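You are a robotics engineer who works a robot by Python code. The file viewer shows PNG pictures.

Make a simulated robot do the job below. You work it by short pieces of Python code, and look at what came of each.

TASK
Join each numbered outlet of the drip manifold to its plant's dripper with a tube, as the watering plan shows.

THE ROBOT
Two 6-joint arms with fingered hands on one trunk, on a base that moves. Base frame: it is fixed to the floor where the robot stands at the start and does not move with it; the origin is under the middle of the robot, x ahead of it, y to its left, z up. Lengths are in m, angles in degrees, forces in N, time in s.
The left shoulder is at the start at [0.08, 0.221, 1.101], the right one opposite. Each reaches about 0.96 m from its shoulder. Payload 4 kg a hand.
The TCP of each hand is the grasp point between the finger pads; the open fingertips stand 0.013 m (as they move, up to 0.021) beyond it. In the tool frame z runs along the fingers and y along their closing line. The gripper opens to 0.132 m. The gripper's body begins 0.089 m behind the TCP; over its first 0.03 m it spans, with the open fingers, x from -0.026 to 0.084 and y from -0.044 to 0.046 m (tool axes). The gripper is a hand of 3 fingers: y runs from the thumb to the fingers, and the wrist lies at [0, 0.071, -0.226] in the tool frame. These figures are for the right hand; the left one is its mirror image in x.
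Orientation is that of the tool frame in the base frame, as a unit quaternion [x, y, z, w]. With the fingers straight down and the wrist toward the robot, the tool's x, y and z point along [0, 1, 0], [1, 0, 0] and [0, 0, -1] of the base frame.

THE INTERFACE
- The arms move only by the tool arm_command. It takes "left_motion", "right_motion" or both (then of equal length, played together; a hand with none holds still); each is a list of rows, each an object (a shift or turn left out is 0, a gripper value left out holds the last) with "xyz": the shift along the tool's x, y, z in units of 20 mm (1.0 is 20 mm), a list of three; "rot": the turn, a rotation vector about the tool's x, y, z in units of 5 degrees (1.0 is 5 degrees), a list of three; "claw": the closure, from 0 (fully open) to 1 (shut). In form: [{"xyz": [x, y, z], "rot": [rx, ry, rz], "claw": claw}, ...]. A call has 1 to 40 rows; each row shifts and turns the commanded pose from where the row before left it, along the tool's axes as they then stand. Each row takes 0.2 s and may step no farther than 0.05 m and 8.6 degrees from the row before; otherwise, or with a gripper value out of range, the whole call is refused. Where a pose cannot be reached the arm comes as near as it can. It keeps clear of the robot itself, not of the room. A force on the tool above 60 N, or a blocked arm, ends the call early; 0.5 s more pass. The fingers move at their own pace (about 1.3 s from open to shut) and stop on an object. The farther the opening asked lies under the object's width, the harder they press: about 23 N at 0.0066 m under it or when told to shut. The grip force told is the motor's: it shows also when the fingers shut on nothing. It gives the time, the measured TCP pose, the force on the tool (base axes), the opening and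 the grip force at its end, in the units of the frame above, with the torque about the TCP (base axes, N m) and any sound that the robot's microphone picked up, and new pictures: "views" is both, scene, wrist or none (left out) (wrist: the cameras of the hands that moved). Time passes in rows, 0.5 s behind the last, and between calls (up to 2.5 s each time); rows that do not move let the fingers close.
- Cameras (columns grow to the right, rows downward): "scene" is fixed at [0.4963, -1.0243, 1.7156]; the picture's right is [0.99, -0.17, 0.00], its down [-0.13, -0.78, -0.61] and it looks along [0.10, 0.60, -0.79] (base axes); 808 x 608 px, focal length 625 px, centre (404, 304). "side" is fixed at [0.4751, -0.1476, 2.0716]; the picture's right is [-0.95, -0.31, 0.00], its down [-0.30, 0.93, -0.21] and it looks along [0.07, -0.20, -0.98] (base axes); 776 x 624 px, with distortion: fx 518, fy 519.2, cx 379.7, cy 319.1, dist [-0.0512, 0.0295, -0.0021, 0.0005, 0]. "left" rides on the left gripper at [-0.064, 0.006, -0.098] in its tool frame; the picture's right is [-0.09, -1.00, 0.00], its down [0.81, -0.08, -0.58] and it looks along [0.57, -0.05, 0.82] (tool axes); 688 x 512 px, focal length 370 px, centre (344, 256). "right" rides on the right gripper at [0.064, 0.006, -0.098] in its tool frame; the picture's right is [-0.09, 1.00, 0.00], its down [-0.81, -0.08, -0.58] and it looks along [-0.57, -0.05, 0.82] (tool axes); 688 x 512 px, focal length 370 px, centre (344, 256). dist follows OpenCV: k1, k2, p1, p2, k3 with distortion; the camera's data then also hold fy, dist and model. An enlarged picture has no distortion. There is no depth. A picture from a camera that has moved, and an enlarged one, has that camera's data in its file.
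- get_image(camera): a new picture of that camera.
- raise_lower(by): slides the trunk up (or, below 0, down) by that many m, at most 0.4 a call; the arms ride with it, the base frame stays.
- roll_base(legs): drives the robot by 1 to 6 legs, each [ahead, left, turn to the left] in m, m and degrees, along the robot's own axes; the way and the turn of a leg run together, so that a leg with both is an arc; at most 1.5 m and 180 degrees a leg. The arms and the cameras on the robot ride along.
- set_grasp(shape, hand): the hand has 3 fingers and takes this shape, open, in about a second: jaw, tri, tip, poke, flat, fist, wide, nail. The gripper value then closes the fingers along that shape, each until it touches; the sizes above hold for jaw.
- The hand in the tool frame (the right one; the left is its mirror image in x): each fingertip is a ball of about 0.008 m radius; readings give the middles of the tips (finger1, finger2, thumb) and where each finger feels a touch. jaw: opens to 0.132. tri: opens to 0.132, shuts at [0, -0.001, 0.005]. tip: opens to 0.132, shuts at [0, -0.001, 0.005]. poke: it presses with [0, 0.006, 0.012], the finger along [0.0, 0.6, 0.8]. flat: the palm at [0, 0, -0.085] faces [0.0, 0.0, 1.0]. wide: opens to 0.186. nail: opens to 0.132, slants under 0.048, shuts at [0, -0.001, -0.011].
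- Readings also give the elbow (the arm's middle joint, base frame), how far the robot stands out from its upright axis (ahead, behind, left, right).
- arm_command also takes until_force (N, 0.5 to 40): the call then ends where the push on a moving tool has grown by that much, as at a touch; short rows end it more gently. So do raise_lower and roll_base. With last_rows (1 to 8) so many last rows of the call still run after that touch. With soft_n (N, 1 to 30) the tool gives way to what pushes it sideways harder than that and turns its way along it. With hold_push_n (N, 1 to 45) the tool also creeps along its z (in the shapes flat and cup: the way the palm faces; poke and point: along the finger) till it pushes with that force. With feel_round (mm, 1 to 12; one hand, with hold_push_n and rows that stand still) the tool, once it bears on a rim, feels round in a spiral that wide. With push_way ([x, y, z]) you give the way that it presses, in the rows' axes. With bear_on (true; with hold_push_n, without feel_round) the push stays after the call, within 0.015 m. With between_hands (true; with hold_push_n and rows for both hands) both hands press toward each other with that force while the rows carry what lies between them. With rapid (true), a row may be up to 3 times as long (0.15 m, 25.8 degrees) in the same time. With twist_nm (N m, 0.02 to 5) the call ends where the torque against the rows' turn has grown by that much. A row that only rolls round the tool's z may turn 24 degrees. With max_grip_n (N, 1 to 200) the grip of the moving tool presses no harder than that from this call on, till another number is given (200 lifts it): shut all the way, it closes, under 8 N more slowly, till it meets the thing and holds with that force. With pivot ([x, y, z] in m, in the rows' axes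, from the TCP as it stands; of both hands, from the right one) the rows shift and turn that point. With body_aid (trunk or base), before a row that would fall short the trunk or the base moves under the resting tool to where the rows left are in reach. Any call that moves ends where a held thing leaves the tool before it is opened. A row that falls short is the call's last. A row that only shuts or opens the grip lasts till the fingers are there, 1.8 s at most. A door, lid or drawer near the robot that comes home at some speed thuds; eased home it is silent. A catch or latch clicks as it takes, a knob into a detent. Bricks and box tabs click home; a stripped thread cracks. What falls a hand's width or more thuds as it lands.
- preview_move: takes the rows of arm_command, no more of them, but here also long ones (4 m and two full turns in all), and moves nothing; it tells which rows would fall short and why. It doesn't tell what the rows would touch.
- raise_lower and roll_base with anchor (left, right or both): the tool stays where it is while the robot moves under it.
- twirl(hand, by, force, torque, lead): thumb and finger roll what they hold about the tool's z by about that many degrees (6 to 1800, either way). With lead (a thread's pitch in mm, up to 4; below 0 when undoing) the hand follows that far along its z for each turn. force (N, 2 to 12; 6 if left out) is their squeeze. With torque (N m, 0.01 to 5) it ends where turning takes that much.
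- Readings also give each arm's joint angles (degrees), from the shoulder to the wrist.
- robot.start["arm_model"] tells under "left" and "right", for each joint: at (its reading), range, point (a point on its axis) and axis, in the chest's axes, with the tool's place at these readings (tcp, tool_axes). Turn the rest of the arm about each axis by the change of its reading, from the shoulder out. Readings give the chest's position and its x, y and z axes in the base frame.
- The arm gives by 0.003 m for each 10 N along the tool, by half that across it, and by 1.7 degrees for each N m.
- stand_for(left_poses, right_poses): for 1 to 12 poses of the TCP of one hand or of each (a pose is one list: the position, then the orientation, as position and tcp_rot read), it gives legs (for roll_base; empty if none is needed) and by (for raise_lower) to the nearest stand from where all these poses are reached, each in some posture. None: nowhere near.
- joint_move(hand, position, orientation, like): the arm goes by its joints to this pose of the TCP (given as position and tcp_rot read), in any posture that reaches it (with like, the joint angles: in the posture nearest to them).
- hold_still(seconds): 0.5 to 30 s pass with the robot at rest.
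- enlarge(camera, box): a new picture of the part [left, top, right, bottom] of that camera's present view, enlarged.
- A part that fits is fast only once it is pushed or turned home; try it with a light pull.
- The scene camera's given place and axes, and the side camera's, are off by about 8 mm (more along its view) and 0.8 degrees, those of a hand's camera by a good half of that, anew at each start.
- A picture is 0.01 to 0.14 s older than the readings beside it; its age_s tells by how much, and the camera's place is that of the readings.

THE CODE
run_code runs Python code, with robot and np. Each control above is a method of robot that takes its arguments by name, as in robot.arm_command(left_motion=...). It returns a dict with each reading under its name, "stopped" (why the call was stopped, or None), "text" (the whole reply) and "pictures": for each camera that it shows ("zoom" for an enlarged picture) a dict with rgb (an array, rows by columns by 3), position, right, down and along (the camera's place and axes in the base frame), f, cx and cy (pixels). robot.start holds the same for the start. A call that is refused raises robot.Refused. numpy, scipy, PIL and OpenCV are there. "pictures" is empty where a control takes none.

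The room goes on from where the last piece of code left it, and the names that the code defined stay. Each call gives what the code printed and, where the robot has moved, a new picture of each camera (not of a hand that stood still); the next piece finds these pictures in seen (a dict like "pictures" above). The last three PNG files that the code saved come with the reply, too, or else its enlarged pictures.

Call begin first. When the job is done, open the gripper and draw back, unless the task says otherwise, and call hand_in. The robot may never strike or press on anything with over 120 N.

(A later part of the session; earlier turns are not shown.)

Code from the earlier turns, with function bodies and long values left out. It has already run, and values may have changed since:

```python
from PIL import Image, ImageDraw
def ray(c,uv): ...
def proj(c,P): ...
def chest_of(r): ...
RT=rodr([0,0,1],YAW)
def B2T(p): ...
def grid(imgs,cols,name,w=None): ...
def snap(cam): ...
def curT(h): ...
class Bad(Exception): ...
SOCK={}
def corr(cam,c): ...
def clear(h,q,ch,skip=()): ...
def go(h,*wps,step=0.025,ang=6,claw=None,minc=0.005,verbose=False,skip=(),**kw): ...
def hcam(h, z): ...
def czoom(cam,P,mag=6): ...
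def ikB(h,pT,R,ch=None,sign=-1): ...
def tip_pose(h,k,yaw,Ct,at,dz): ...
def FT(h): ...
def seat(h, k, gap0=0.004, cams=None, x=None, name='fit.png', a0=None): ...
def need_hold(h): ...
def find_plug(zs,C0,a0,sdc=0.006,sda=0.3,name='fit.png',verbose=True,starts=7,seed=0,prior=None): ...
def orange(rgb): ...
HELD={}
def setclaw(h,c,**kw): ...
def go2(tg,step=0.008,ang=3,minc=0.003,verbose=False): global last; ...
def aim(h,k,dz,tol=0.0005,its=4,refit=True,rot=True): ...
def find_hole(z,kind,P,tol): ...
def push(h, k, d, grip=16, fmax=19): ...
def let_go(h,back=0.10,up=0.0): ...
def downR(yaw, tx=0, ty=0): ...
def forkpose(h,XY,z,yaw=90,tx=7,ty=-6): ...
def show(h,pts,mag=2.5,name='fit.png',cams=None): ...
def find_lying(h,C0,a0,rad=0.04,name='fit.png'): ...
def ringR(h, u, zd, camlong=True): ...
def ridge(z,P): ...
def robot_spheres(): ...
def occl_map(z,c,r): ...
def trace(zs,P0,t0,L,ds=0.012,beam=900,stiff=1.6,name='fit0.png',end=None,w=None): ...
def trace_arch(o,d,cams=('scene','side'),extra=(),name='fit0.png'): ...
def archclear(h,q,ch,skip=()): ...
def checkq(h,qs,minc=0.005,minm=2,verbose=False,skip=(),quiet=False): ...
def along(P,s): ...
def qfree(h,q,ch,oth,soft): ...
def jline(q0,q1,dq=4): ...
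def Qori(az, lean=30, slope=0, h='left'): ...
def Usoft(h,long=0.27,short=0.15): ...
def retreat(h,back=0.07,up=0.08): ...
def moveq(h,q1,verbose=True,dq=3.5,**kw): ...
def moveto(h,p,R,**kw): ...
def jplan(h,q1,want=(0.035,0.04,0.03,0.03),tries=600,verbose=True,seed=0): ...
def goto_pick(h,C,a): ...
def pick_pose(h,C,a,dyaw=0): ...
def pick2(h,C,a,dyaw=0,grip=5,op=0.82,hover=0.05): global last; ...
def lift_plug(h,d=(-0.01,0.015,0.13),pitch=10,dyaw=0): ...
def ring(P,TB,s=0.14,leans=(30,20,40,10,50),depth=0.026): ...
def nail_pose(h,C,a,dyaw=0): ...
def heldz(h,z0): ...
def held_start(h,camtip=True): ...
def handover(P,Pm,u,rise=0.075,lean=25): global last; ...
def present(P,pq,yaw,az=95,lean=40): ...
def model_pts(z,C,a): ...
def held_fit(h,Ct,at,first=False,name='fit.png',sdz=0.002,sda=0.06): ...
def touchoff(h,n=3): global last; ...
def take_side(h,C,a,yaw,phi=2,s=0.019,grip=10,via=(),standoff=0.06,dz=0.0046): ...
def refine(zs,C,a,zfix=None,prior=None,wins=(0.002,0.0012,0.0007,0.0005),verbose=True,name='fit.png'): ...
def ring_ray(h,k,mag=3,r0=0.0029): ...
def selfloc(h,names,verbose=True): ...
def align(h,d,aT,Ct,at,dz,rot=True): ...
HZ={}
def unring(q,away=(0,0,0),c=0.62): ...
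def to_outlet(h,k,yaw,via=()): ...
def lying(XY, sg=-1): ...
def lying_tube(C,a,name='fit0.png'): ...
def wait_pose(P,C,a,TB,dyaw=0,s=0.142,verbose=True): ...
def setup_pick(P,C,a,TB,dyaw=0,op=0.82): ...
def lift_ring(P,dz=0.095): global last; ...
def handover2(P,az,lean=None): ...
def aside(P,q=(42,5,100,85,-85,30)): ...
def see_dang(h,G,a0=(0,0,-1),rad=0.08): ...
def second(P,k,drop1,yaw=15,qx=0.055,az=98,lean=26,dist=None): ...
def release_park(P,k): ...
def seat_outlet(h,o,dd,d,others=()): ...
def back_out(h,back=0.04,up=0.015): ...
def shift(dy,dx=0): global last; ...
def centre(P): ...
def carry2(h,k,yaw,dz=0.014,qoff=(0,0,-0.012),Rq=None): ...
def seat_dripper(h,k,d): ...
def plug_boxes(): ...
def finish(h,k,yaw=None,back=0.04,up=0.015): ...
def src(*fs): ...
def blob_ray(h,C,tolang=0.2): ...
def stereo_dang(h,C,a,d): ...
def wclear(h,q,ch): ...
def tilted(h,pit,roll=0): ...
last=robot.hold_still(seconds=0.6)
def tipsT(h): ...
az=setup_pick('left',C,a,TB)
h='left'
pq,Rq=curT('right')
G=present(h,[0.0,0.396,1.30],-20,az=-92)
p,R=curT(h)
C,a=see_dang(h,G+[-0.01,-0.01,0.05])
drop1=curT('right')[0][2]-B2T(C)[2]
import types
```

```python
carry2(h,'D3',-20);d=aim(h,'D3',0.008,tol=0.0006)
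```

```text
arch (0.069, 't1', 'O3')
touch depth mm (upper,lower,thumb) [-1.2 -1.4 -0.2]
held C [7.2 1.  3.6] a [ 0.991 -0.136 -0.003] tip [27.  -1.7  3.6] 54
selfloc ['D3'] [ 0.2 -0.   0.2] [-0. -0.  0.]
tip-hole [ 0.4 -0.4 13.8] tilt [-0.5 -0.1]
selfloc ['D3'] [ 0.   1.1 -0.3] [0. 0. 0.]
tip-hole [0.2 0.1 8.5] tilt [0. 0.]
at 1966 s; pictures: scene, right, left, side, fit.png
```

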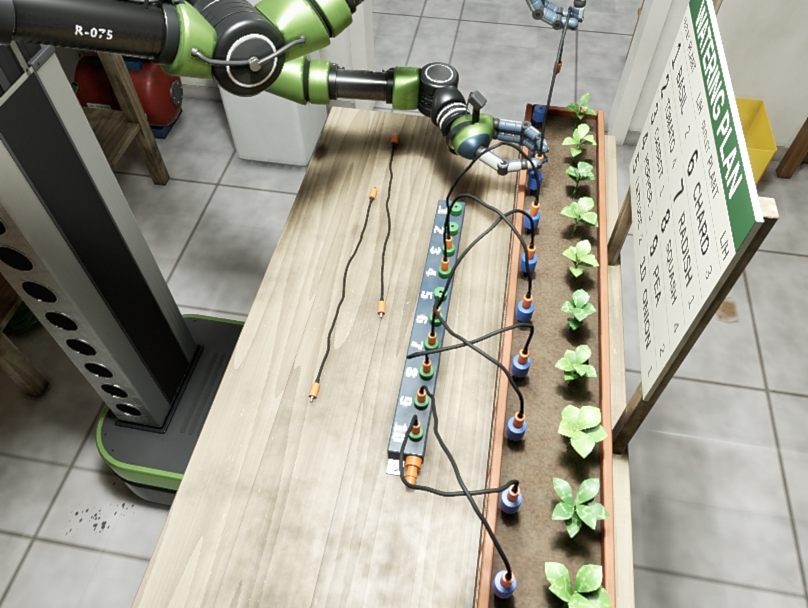

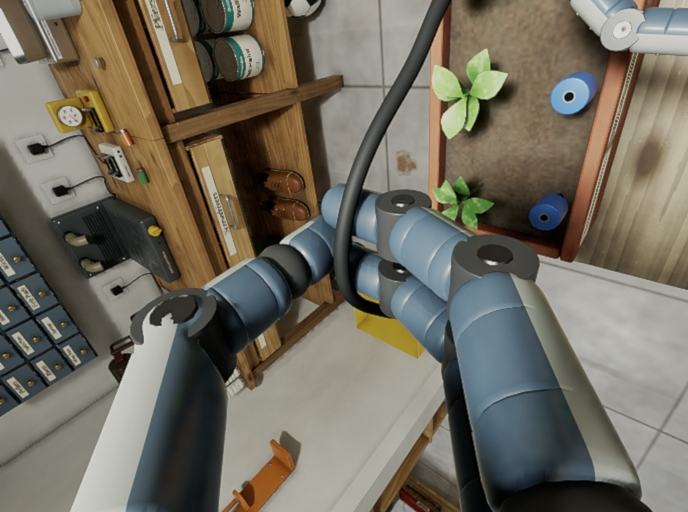

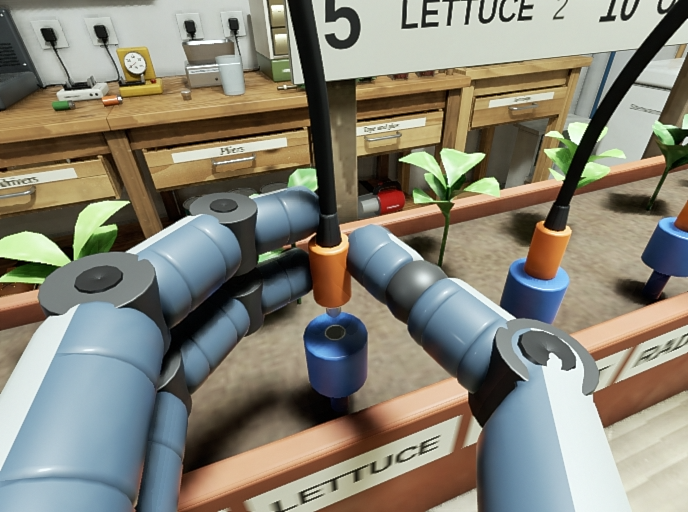

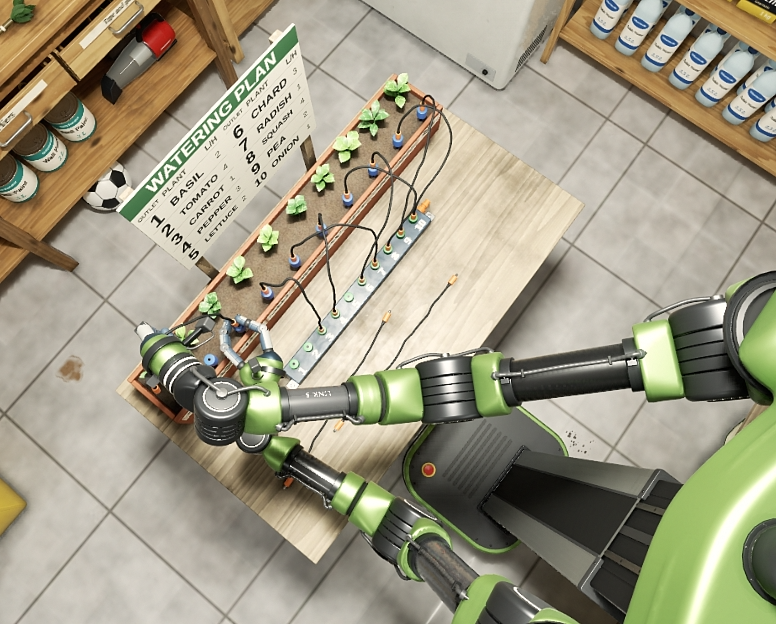

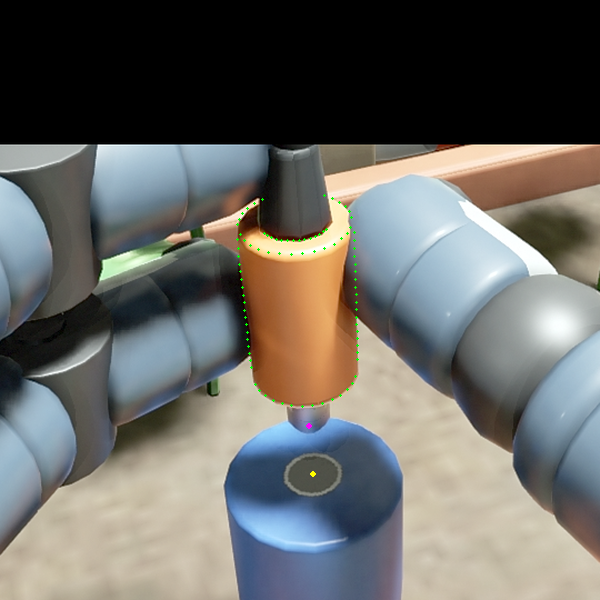

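```python
seat_dripper(h,'D3',d)
```

```text
depth,Fz,Fxy [(-1.2, -0.7, 0.6), (0.2, 0.4, 1.3), (1.2, 2.0, 2.2), (3.1, 2.8, 1.9), (3.5, 4.6, 3.2), (4.9, 6.7, 2.7), (5.8, 8.6, 2.4), (5.9, 10.2, 2.8), (6.3, 12.0, 1.5), (6.6, 12.3, 2.1), (9.3, 10.3, 3.0)] snap
pressed 10.3 left [ 1.9 -1.1  1.8] None
touch after opening None
heard None None
D3 shoulder gap mm 1.4 tilt [ 3.1 -0.2] [69, 49]
left margin 37 clear (0.0374, 'f0', 'pD3') arms (0.119, 'cam', 'f2') arch (0.093, 't2', 'O3') dq 2 end [ 17.   1.  94.  82. -78.   2.]
at 1987 s; pictures: scene, right, left, side, fit.png
```

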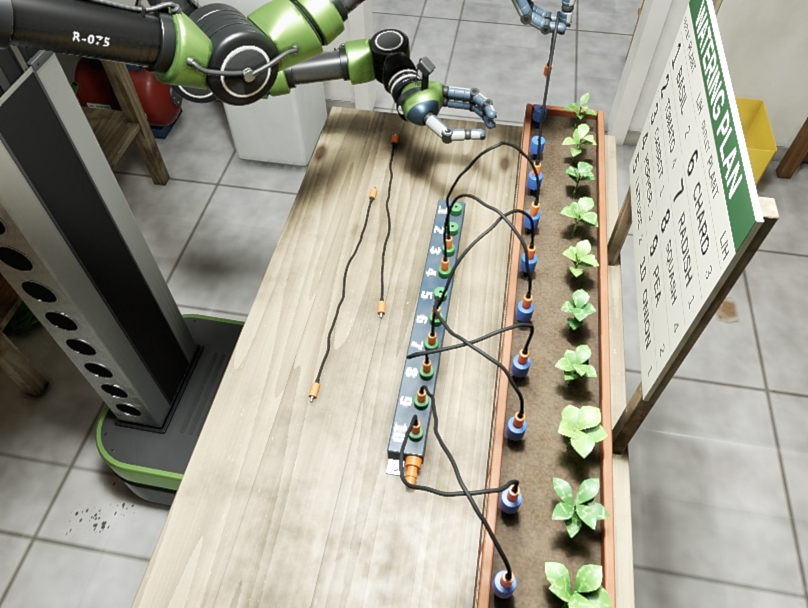

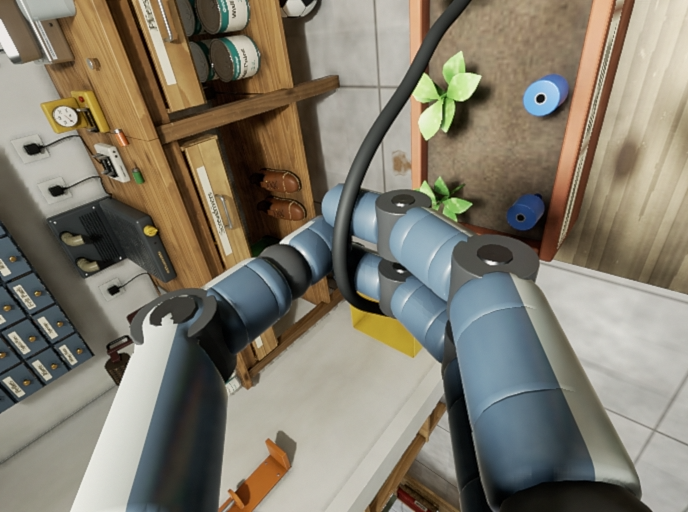

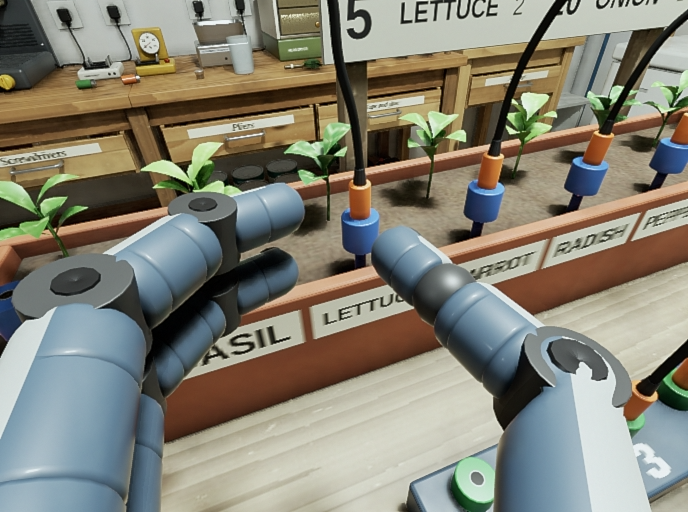

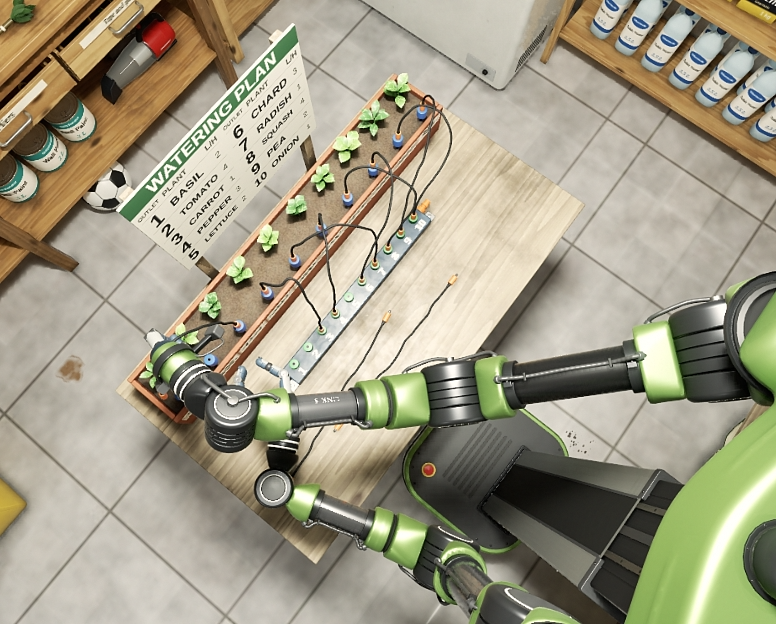

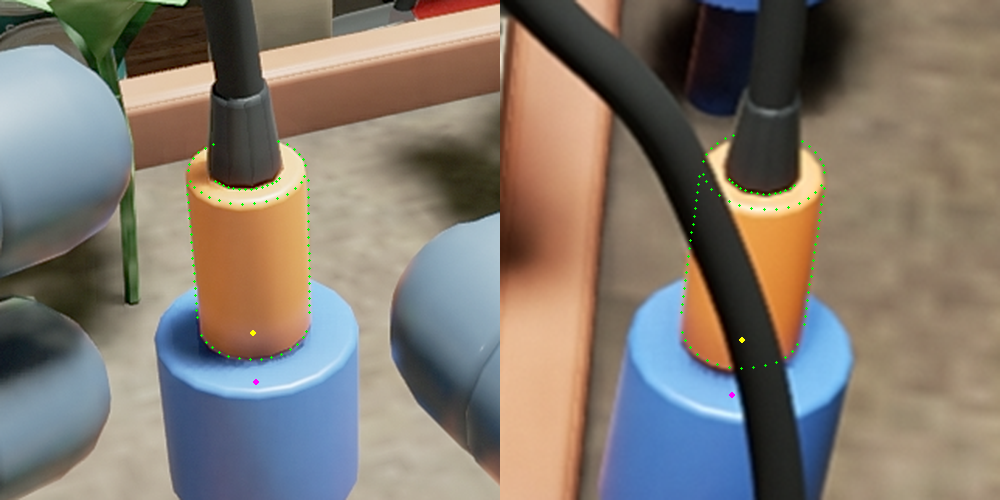

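```python
def crop(cam,k,half=0.022,mag=6,sz=450):
    P=SOCK[k]+[0,0,0.006];z=czoom(cam,P,mag);uv=proj(z,P);pxm=z['f']/np.linalg.norm(P-z['position']);w=int(half*pxm)
    return np.array(Image.fromarray(np.asarray(z['rgb'],np.uint8)).crop((int(uv[0])-w,int(uv[1])-w,int(uv[0])+w,int(uv[1])+w)).resize((sz,sz),Image.LANCZOS))
for k in ('D3','D4','D5'): seat(h,k,cams=[h],name=None)
grid([crop(h,k,mag=4) for k in ('D3','D4','D5')]+[crop('scene',k) for k in ('D3','D4','D5')],3,'fit.png',w=450);print(FT('right'))
```

```text
D3 shoulder gap mm -0.5 tilt [0.5 0. ] [66]
D4 shoulder gap mm -0.4 tilt [-3.2  3.9] [51]
D5 shoulder gap mm -0.4 tilt [1. 3.] [55]
[-0.2362 -0.8272  0.3   ]
at 1995 s; pictures: fit.png
```

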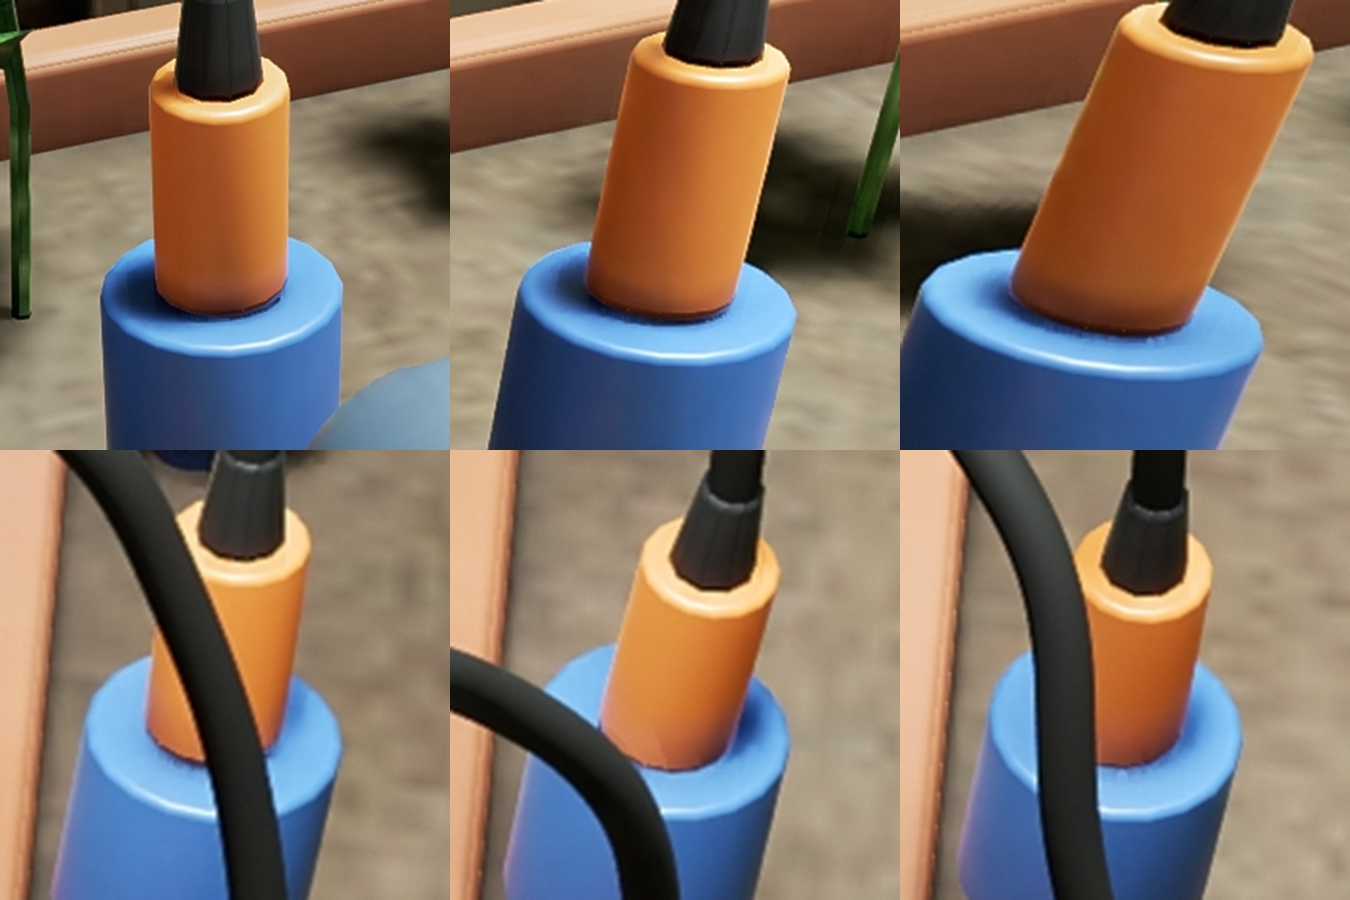

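```python
C,a=second(h,'D3',drop1,az=95,yaw=-10);print(curT('right')[0],curT(h)[0])
```

```text
left vias 0 rows 14 end [ 41.  -9. 117.  74. -94.  11.] [[0.02, 0.3, 1.05], [-0.0, 0.33, 1.06], [-0.02, 0.37, 1.07], [-0.05, 0.39, 1.08], [-0.08, 0.42, 1.08], [-0.09, 0.43, 1.09]]
right margin 37 clear (0.1081, 't0', 'board') arms (0.123, 'wrist', 'cam') arch (0.175, 'f0', 'O3') dq 2 end [ -47.   49.   71.  -48.  -73. -135.]
Traceback (most recent call last):
  File "code215", line 1, in <module>
    C,a=second(h,'D3',drop1,az=95,yaw=-10);print(curT('right')[0],curT(h)[0])
        ~~~~~~^^^^^^^^^^^^^^^^^^^^^^^^^^^^
  File "code145", line 12, in second
    return see_dang(P,G,a0=a0)
  File "code143", line 10, in see_dang
    if e>rad: raise Bad('nearest blob %.3f off'%e)
              ^^^^^^^^^^^^^^^^^^^^^^^^^^^^^^^^^^^^
Bad: nearest blob 0.081 off
at 2006 s; pictures: scene, right, left, side
```

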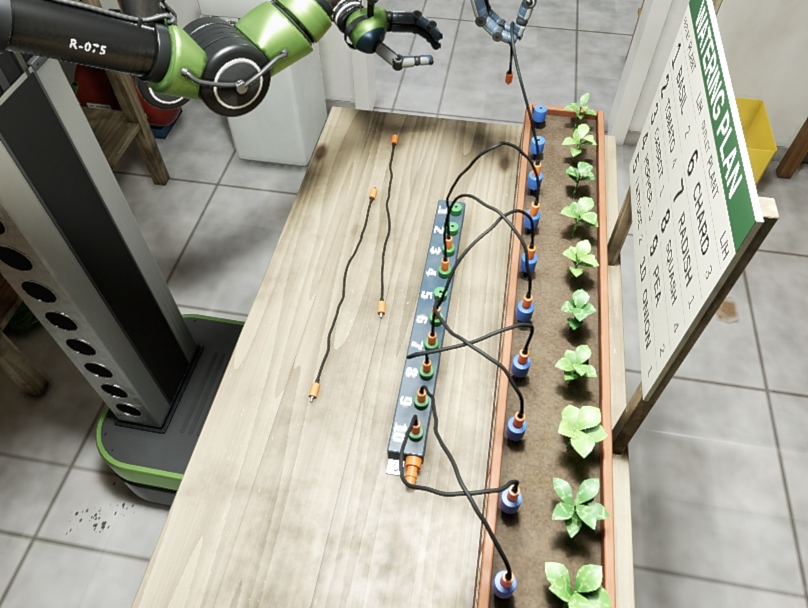

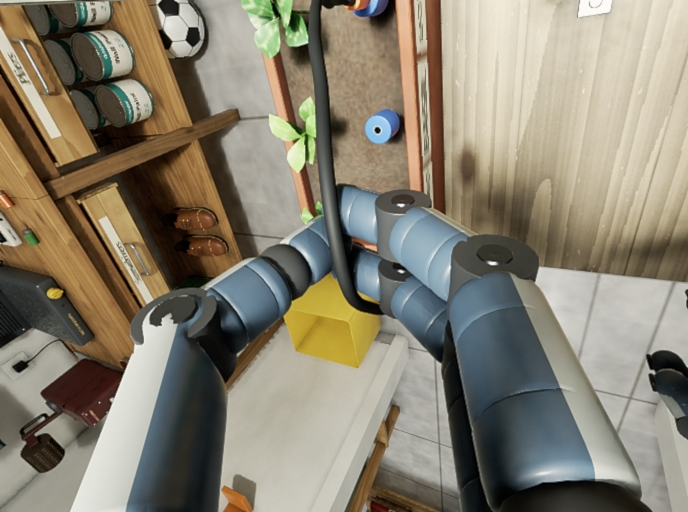

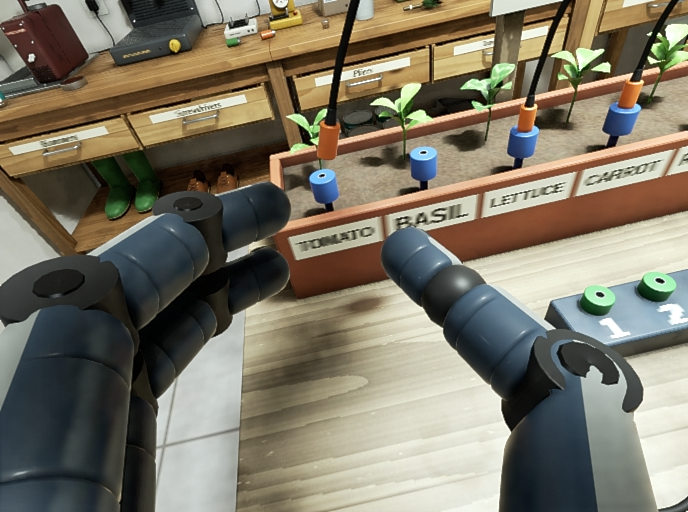

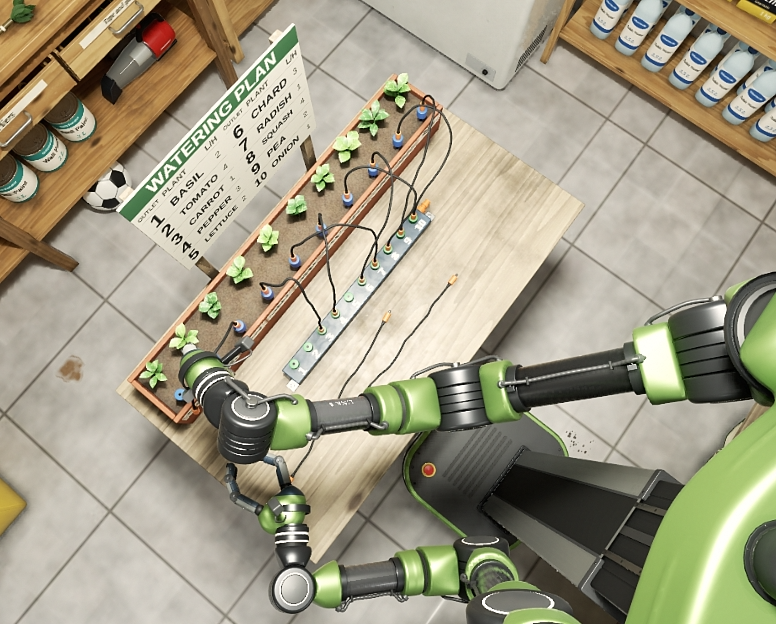

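```python
def tri2(z1,uv1,z2,uv2):
    o1,d1=ray(z1,np.array(uv1,float));o2,d2=ray(z2,np.array(uv2,float));t=np.linalg.lstsq(np.c_[d1,-d2],o2-o1,rcond=None)[0];P1,P2=o1+d1*t[0],o2+d2*t[1];print('tri',np.round(B2T((P1+P2)/2),4),'miss',round(np.linalg.norm(P1-P2),4));return (P1+P2)/2
C=tri2(hcam(h,snap(h)),(328,142),corr('scene',snap('scene')),(509,78))
C,a=find_plug([czoom(h,C,4.5),czoom('scene',C,6)],C,RT@np.array([0,0.25,-0.97]),sdc=0.003,sda=0.25,name='fit0.png')
```

```text
tri [0.0582 0.4169 1.0538] miss 0.0002
plug C [0.058  0.4166 1.0554] a [-0.007  0.27  -0.963] inl [36, 40] [0.76, 0.56]
at 2006 s; pictures: fit0.png
```

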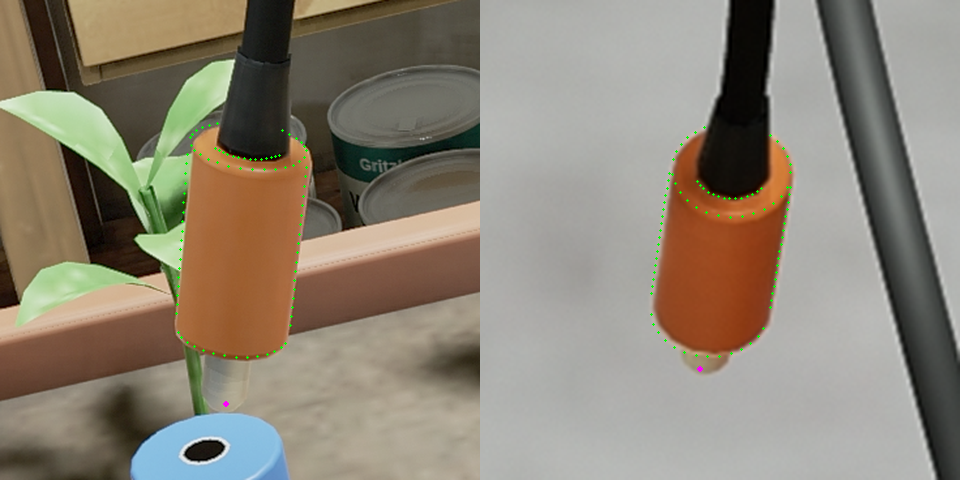

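```python
take_side(h,C,a,-8,phi=6,standoff=0.05)
```

```text
left margin 24 clear (0.1167, 'f0', 'D1') arms (0.113, 'cam', 'f2') arch (0.243, 't2', 'O3') dq 3 end [ 31.  -1. 104.  71. -81.  10.]
plug C [0.0568 0.419  1.0541] a [-0.045  0.304 -0.952] inl [74] [0.63]
offset in tool axes [ 0.6  0.8 -0.2] [74]
touch depth mm (upper,lower,thumb) [-0.4  0.6  0.8]
held C [6.  1.5 5.5] a [ 0.995 -0.002  0.104] tip [25.9  1.5  7.6] 45
at 2012 s; pictures: scene, left, side, fit0.png, fit.png
```

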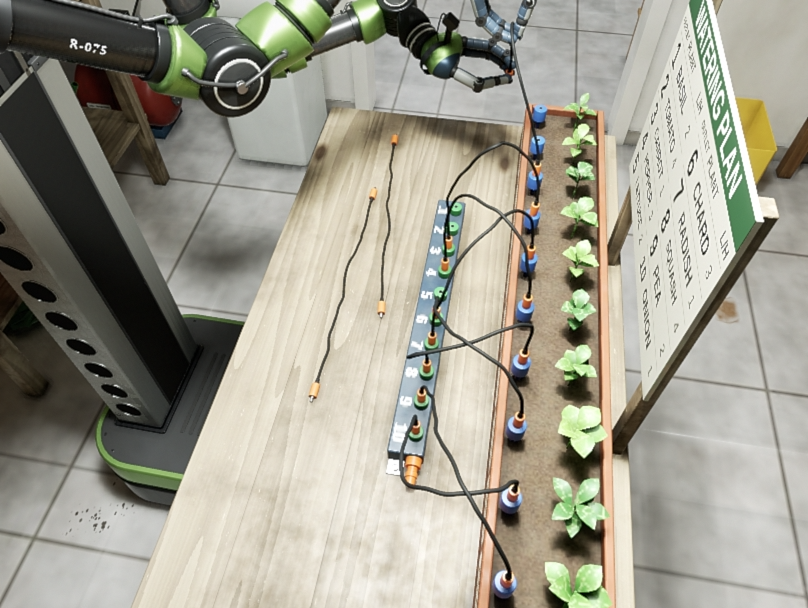

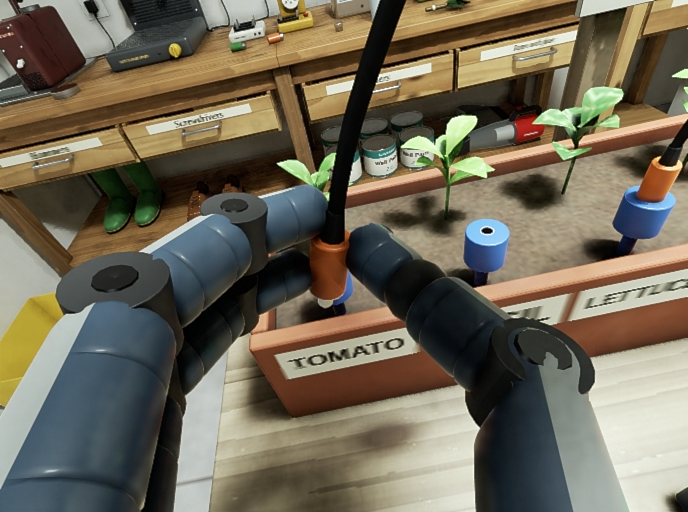

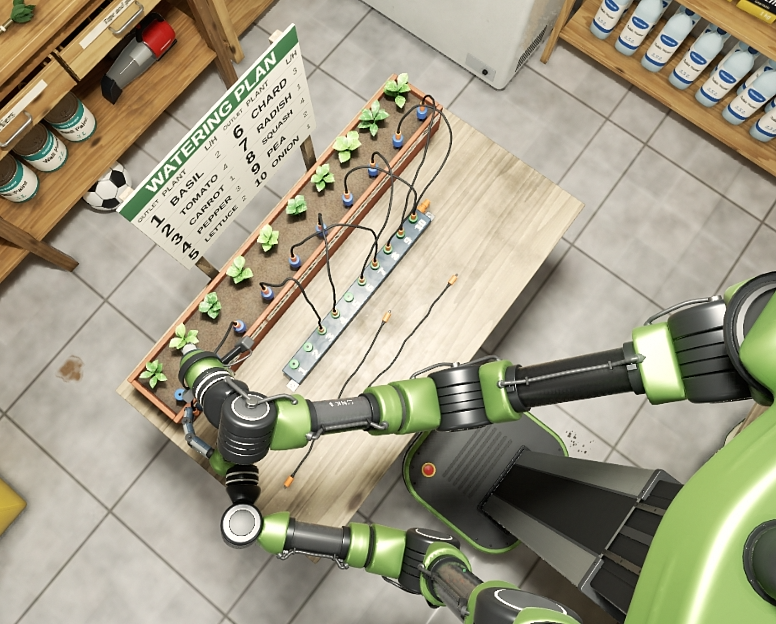

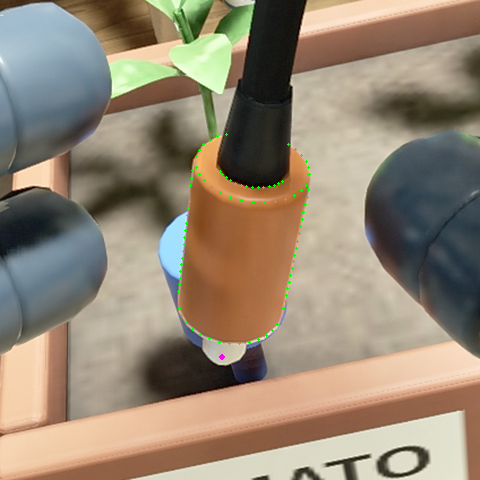

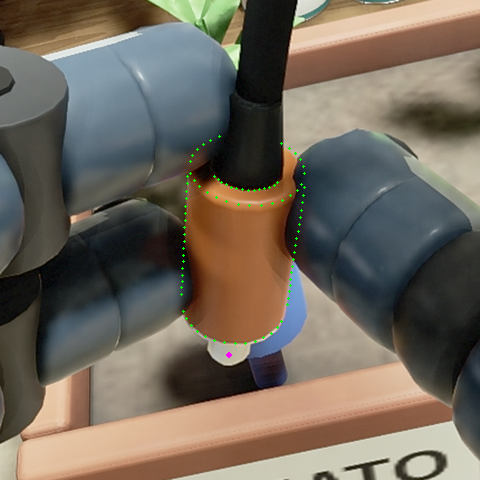

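```python
release_park(h,'D3');HELD[h]=held_fit(h,*HELD[h]);touchoff(h,2);print(curT(h)[0])
ch=chest_of(last)
for dy in (0,-0.06,-0.12):
  c2=(ch[0]+RT@[0,dy,0],ch[1])
  for yaw in (0,-5,-10):
    pt,Rt=tip_pose(h,'O5',yaw,*HELD[h],-0.009);q=ikB(h,pt,Rt,c2)
    print(dy,yaw,np.round(q),wclear(h,q,c2)[:2],clear(h,q,c2),archclear(h,q,c2))
```

```text
right margin 22 clear (0.1439, 't2', 'board') arms (0.079, 'f1', 'cam') arch (0.184, 'f0', 'O3') dq 2 end [ -46.   49.   90.  -45.  -85. -150.]
heard None
right vias 0 rows 27 end [  30.   10.  118.  -40.  -65. -130.] [[0.04, 0.23, 1.29], [0.1, 0.05, 1.24], [0.1, -0.14, 1.19], [0.04, -0.31, 1.16], [-0.06, -0.45, 1.13], [-0.1, -0.48, 1.12]]
held C [6.1 1.6 5.5] a [ 0.995 -0.006  0.1  ] tip [26.   1.4  7.5] 48
touch depth mm (upper,lower,thumb) [-0.8  0.3  0.4]
[0.0527 0.4175 1.062 ]
0 0 [-35.   2.  71. 159. -13. -67.] ('wrist', 0.0264) (-0.0022, 'f0', 'outl') (0.018, 'f1', 'O4')
0 -5 [-32.   2.  72. 132. -17. -41.] ('wrist', 0.017) (-0.0022, 'f0', 'outl') (0.016, 'f1', 'O4')
0 -10 [-29.   1.  73. 117. -23. -28.] ('wrist', 0.0136) (-0.0022, 'f0', 'outl') (0.014, 'f1', 'O4')
-0.06 0 [-27.  -3.  77. 131. -17. -40.] ('wrist', 0.0167) (-0.0021, 'f0', 'outl') (0.018, 'f1', 'O4')
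-0.06 -5 [-24.  -3.  77. 116. -24. -26.] ('wrist', 0.0133) (-0.0021, 'f0', 'outl') (0.016, 'f1', 'O4')
-0.06 -10 [-20.  -3.  77. 108. -31. -20.] ('wrist', 0.0121) (-0.0021, 'f0', 'outl') (0.014, 'f1', 'O4')
-0.12 0 [-18.  -6.  81. 115. -24. -25.] ('wrist', 0.0131) (-0.0021, 'f0', 'outl') (0.019, 'f1', 'O4')
-0.12 -5 [-14.  -6.  81. 107. -32. -19.] ('wrist', 0.012) (-0.0021, 'f0', 'outl') (0.017, 'f1', 'O4')
-0.12 -10 [-10.  -5.  80. 102. -40. -15.] ('wrist', 0.0114) (-0.0021, 'f0', 'outl') (0.014, 'f1', 'O4')
at 2024 s; pictures: scene, right, side, fit.png
```

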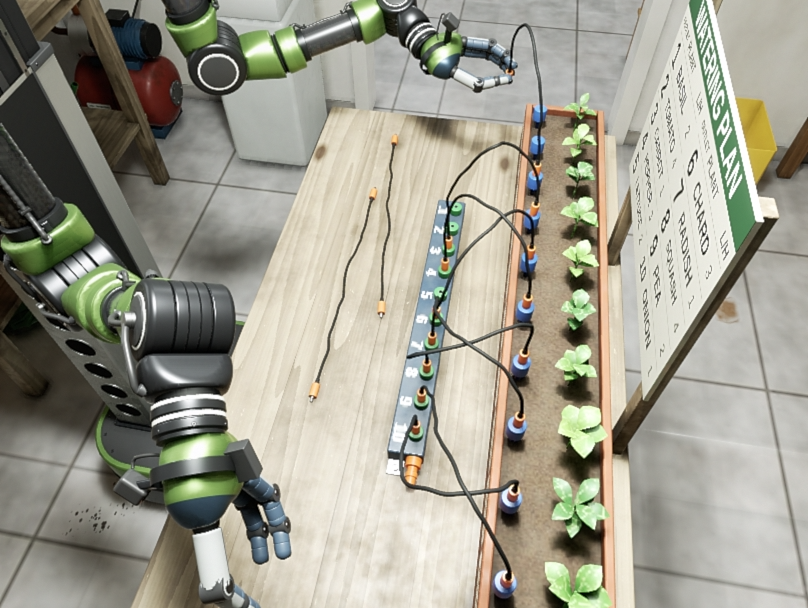

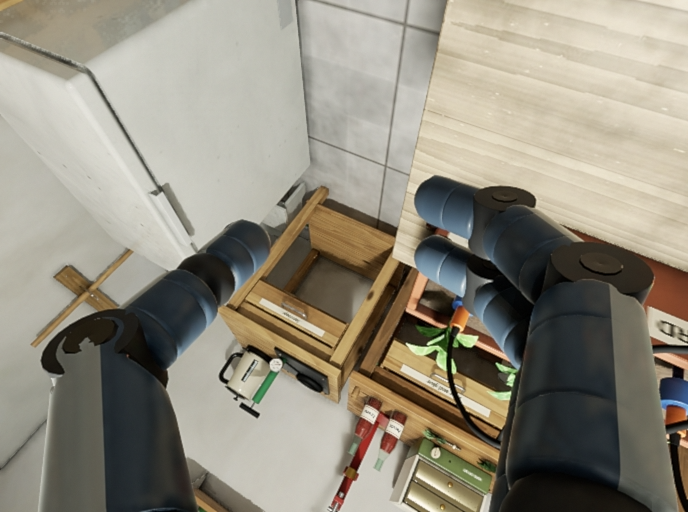

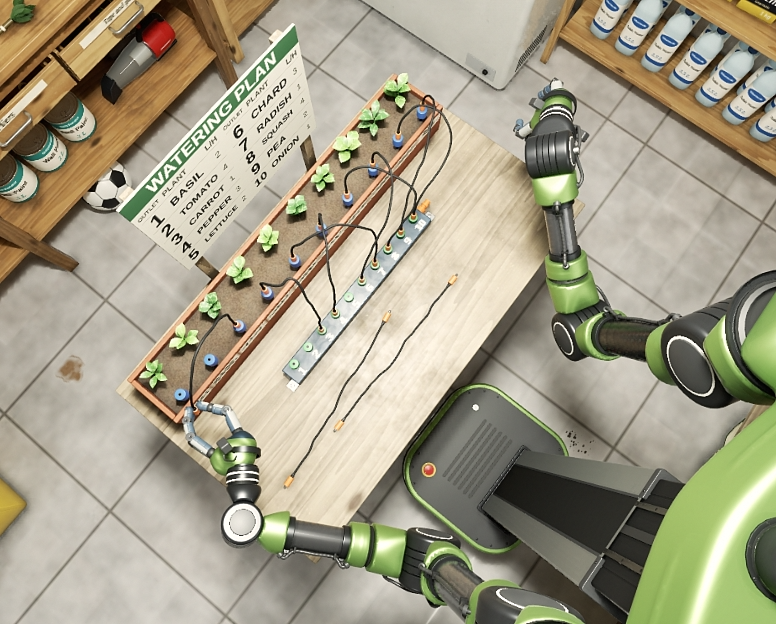

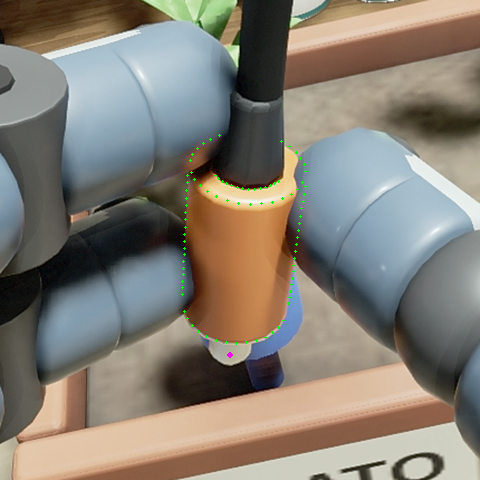

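```python
pt,Rt=tip_pose(h,'O5',-5,*HELD[h],0.014)
go(h,(np.array([0.0,0.38,1.085]),Rt),(np.array([-0.05,0.31,1.09]),Rt),step=0.01,ang=3,verbose=True);need_hold(h)
shift(-0.08);need_hold(h);print(curT(h)[0])
go(h,(np.array([-0.052,0.12,1.08]),Rt),(np.array([-0.048,0.06,1.03]),Rt),step=0.008,ang=3,verbose=True,minc=0.003);need_hold(h)
last=robot.hold_still(seconds=0.6);print(FT(h),last.get('heard'));touchoff(h,2)
```

```text
left margin 30 clear (0.0828, 'f0', 'D1') arms (0.343, 'upper', 'upper') arch (0.167, 't2', 'O3') dq 2 end [ 18. -15. 117.  79. -64.  19.]
None None chest [-0.614  0.018  1.448] [0.0671, -0.2114, -20.4]
[-0.0511  0.227   1.0896]
left margin 29 clear (0.0856, 'f0', 'pO4') arms (0.306, 'ring', 'elbow') arch (0.024, 'f0', 'O4') dq 2 end [-17. -15. 107.  76. -28.  17.]
[-0.1342  0.3768 -0.2   ] None
touch depth mm (upper,lower,thumb) [-0.5  0.5  0.7]
at 2037 s; pictures: scene, right, left, side
```

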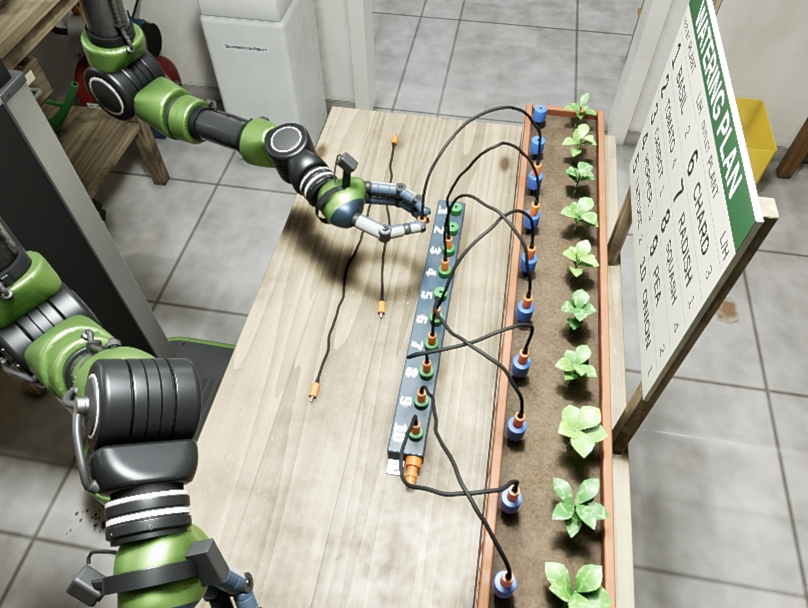

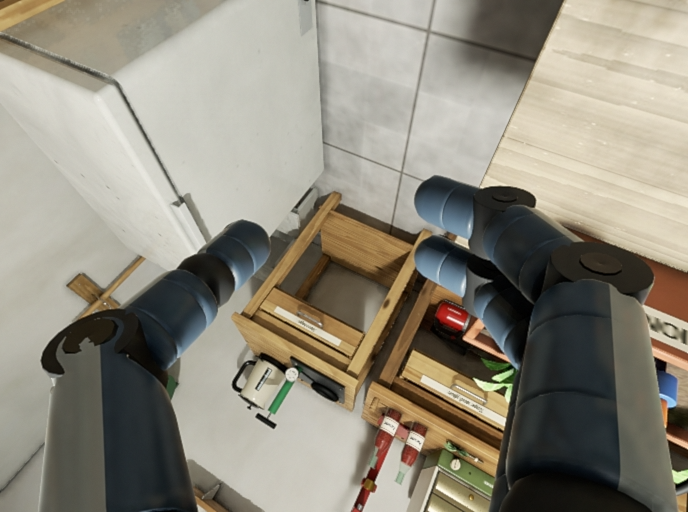

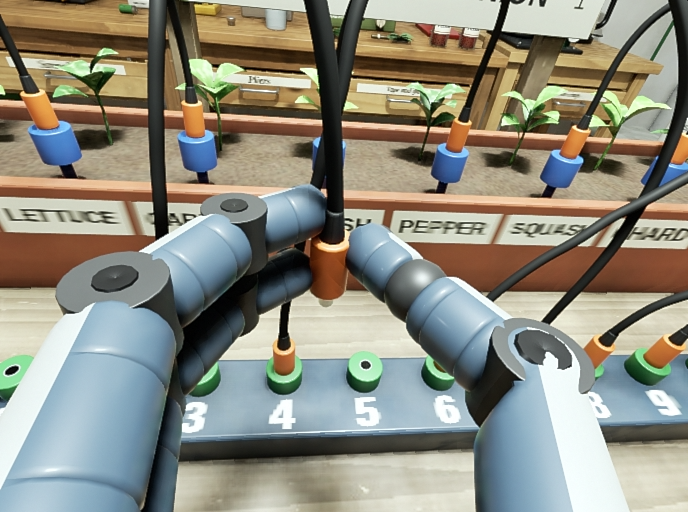

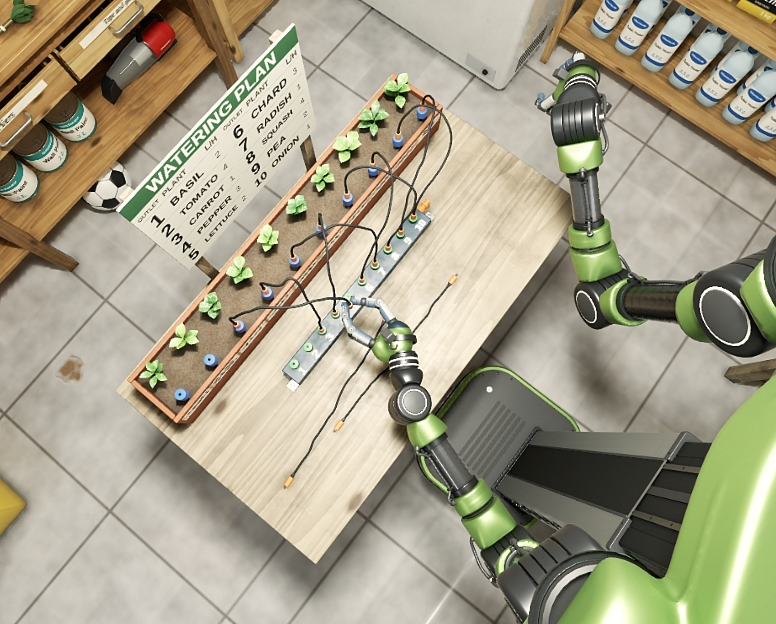

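```python
HELD[h]=held_fit(h,*HELD[h]);pt,Rt=tip_pose(h,'O5',-5,*HELD[h],0.012)
go(h,(np.array([-0.04,0.035,0.985]),Rt),(pt+[-0.015,0.001,0.02],Rt),step=0.006,ang=3,verbose=True,minc=0.003);need_hold(h);last=robot.hold_still(seconds=0.6);print(FT(h),last.get('heard'))
if np.linalg.norm(FT(h))>2.2: raise Bad('pull')
go(h,(pt+[0,0,0.006],Rt),(pt,Rt),step=0.006,ang=3,verbose=True,minc=0.003);need_hold(h)
d=aim(h,'O5',0.008,tol=0.0006);print(FT(h))
```

```text
held C [5.9 1.6 5.4] a [ 0.994 -0.009  0.108] tip [25.8  1.4  7.6] 38
left margin 41 clear (0.0284, 'f0', 'pO4') arms (0.3, 'ring', 'elbow') arch (0.019, 'f0', 'O4') dq 2 end [-21.  -9.  91.  96. -23.  -5.]
[-0.7201 -0.3626  0.1   ] None
left margin 58 clear (0.0119, 'f1', 'pO4') arms (0.314, 'ring', 'elbow') arch (0.015, 'f1', 'O4') dq 2 end [-21.  -6.  84. 103. -25. -13.]
held C [6.  1.6 5.6] a [ 0.994 -0.004  0.111] tip [25.9  1.6  7.8] 43
selfloc ['O5'] [-0.4 -0.2 -0.3] [-0.  0. -0.]
tip-hole [ 0.4 -0.4 12.7] tilt [0.1 0.1]
selfloc ['O5'] [-0.1 -0.1 -0.1] [-0.  0. -0.]
tip-hole [-0.5  0.5  8.4] tilt [0.1 0.1]
[ 0.3226 -0.3097  0.7   ]
at 2043 s; pictures: scene, left, side, fit.png
```

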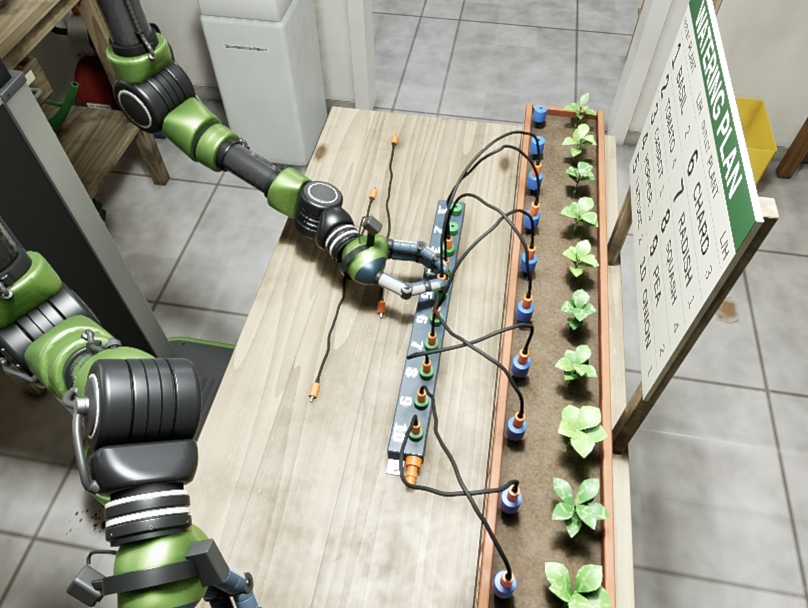

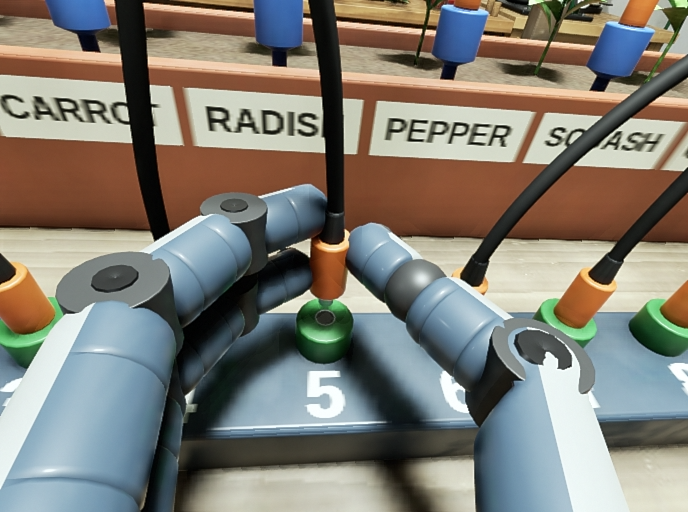

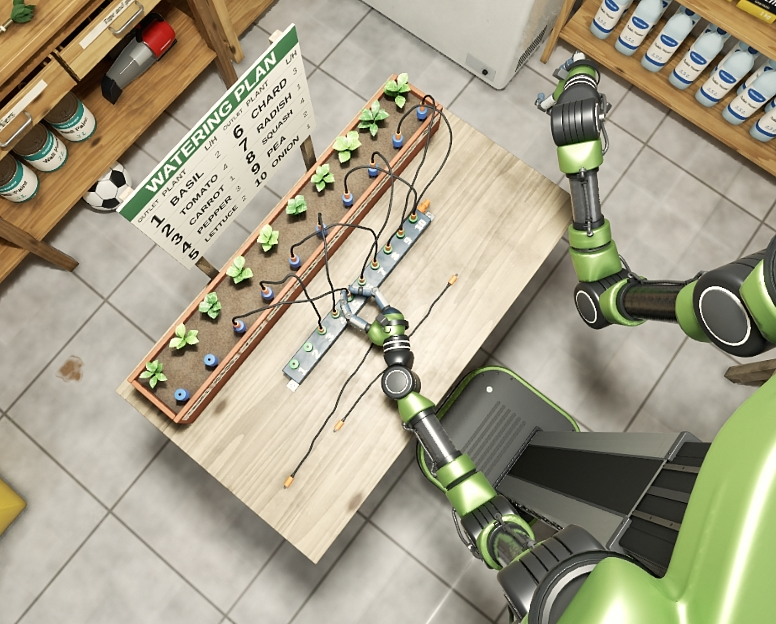

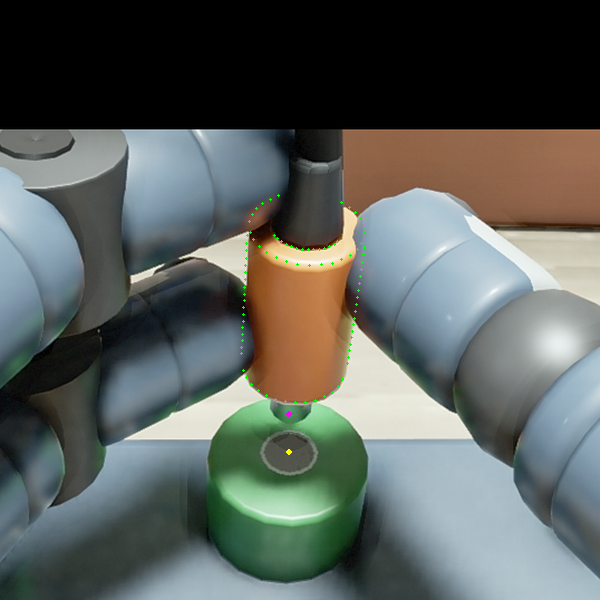

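```python
seat_outlet(h,'O5','D3',d,others=[('O3','D4'),('O4','D6')])
```

```text
depth,Fz,Fxy [(-0.1, 0.6, 0.7), (0.5, 1.0, 1.0), (0.6, 1.9, 1.6), (2.5, 3.1, 2.2), (3.7, 4.4, 1.4), (3.7, 4.9, 1.4), (3.9, 7.1, 1.6), (5.8, 10.4, 1.3), (7.4, 12.1, 2.1), (8.4, 8.9, 2.0)] snap
pressed 12.2 left [-1.6 -1.1  0.7] None
touch after opening None
heard None None
O5 shoulder gap mm 0.0 tilt [-0.1 -0.4] [56, 66]
left margin 34 clear (0.0294, 'f0', 'manif') arms (0.25, 'ring', 'elbow') arch (0.044, 'f0', 'O4') dq 6 end [-28. -23. 113.  71. -18.  23.]
trace score 2.41
trace score 2.81
trace score 2.8
[[-0.003  0.029  0.933]
 [-0.008  0.036  0.981]
 [-0.005  0.055  1.024]
 [-0.001  0.087  1.058]
 [ 0.017  0.123  1.085]
 [ 0.044  0.158  1.103]
 [ 0.074  0.194  1.098]
 [ 0.105  0.225  1.078]
 [ 0.122  0.237  1.036]]
at 2063 s; pictures: scene, left, side, fit.png, fit0.png
```

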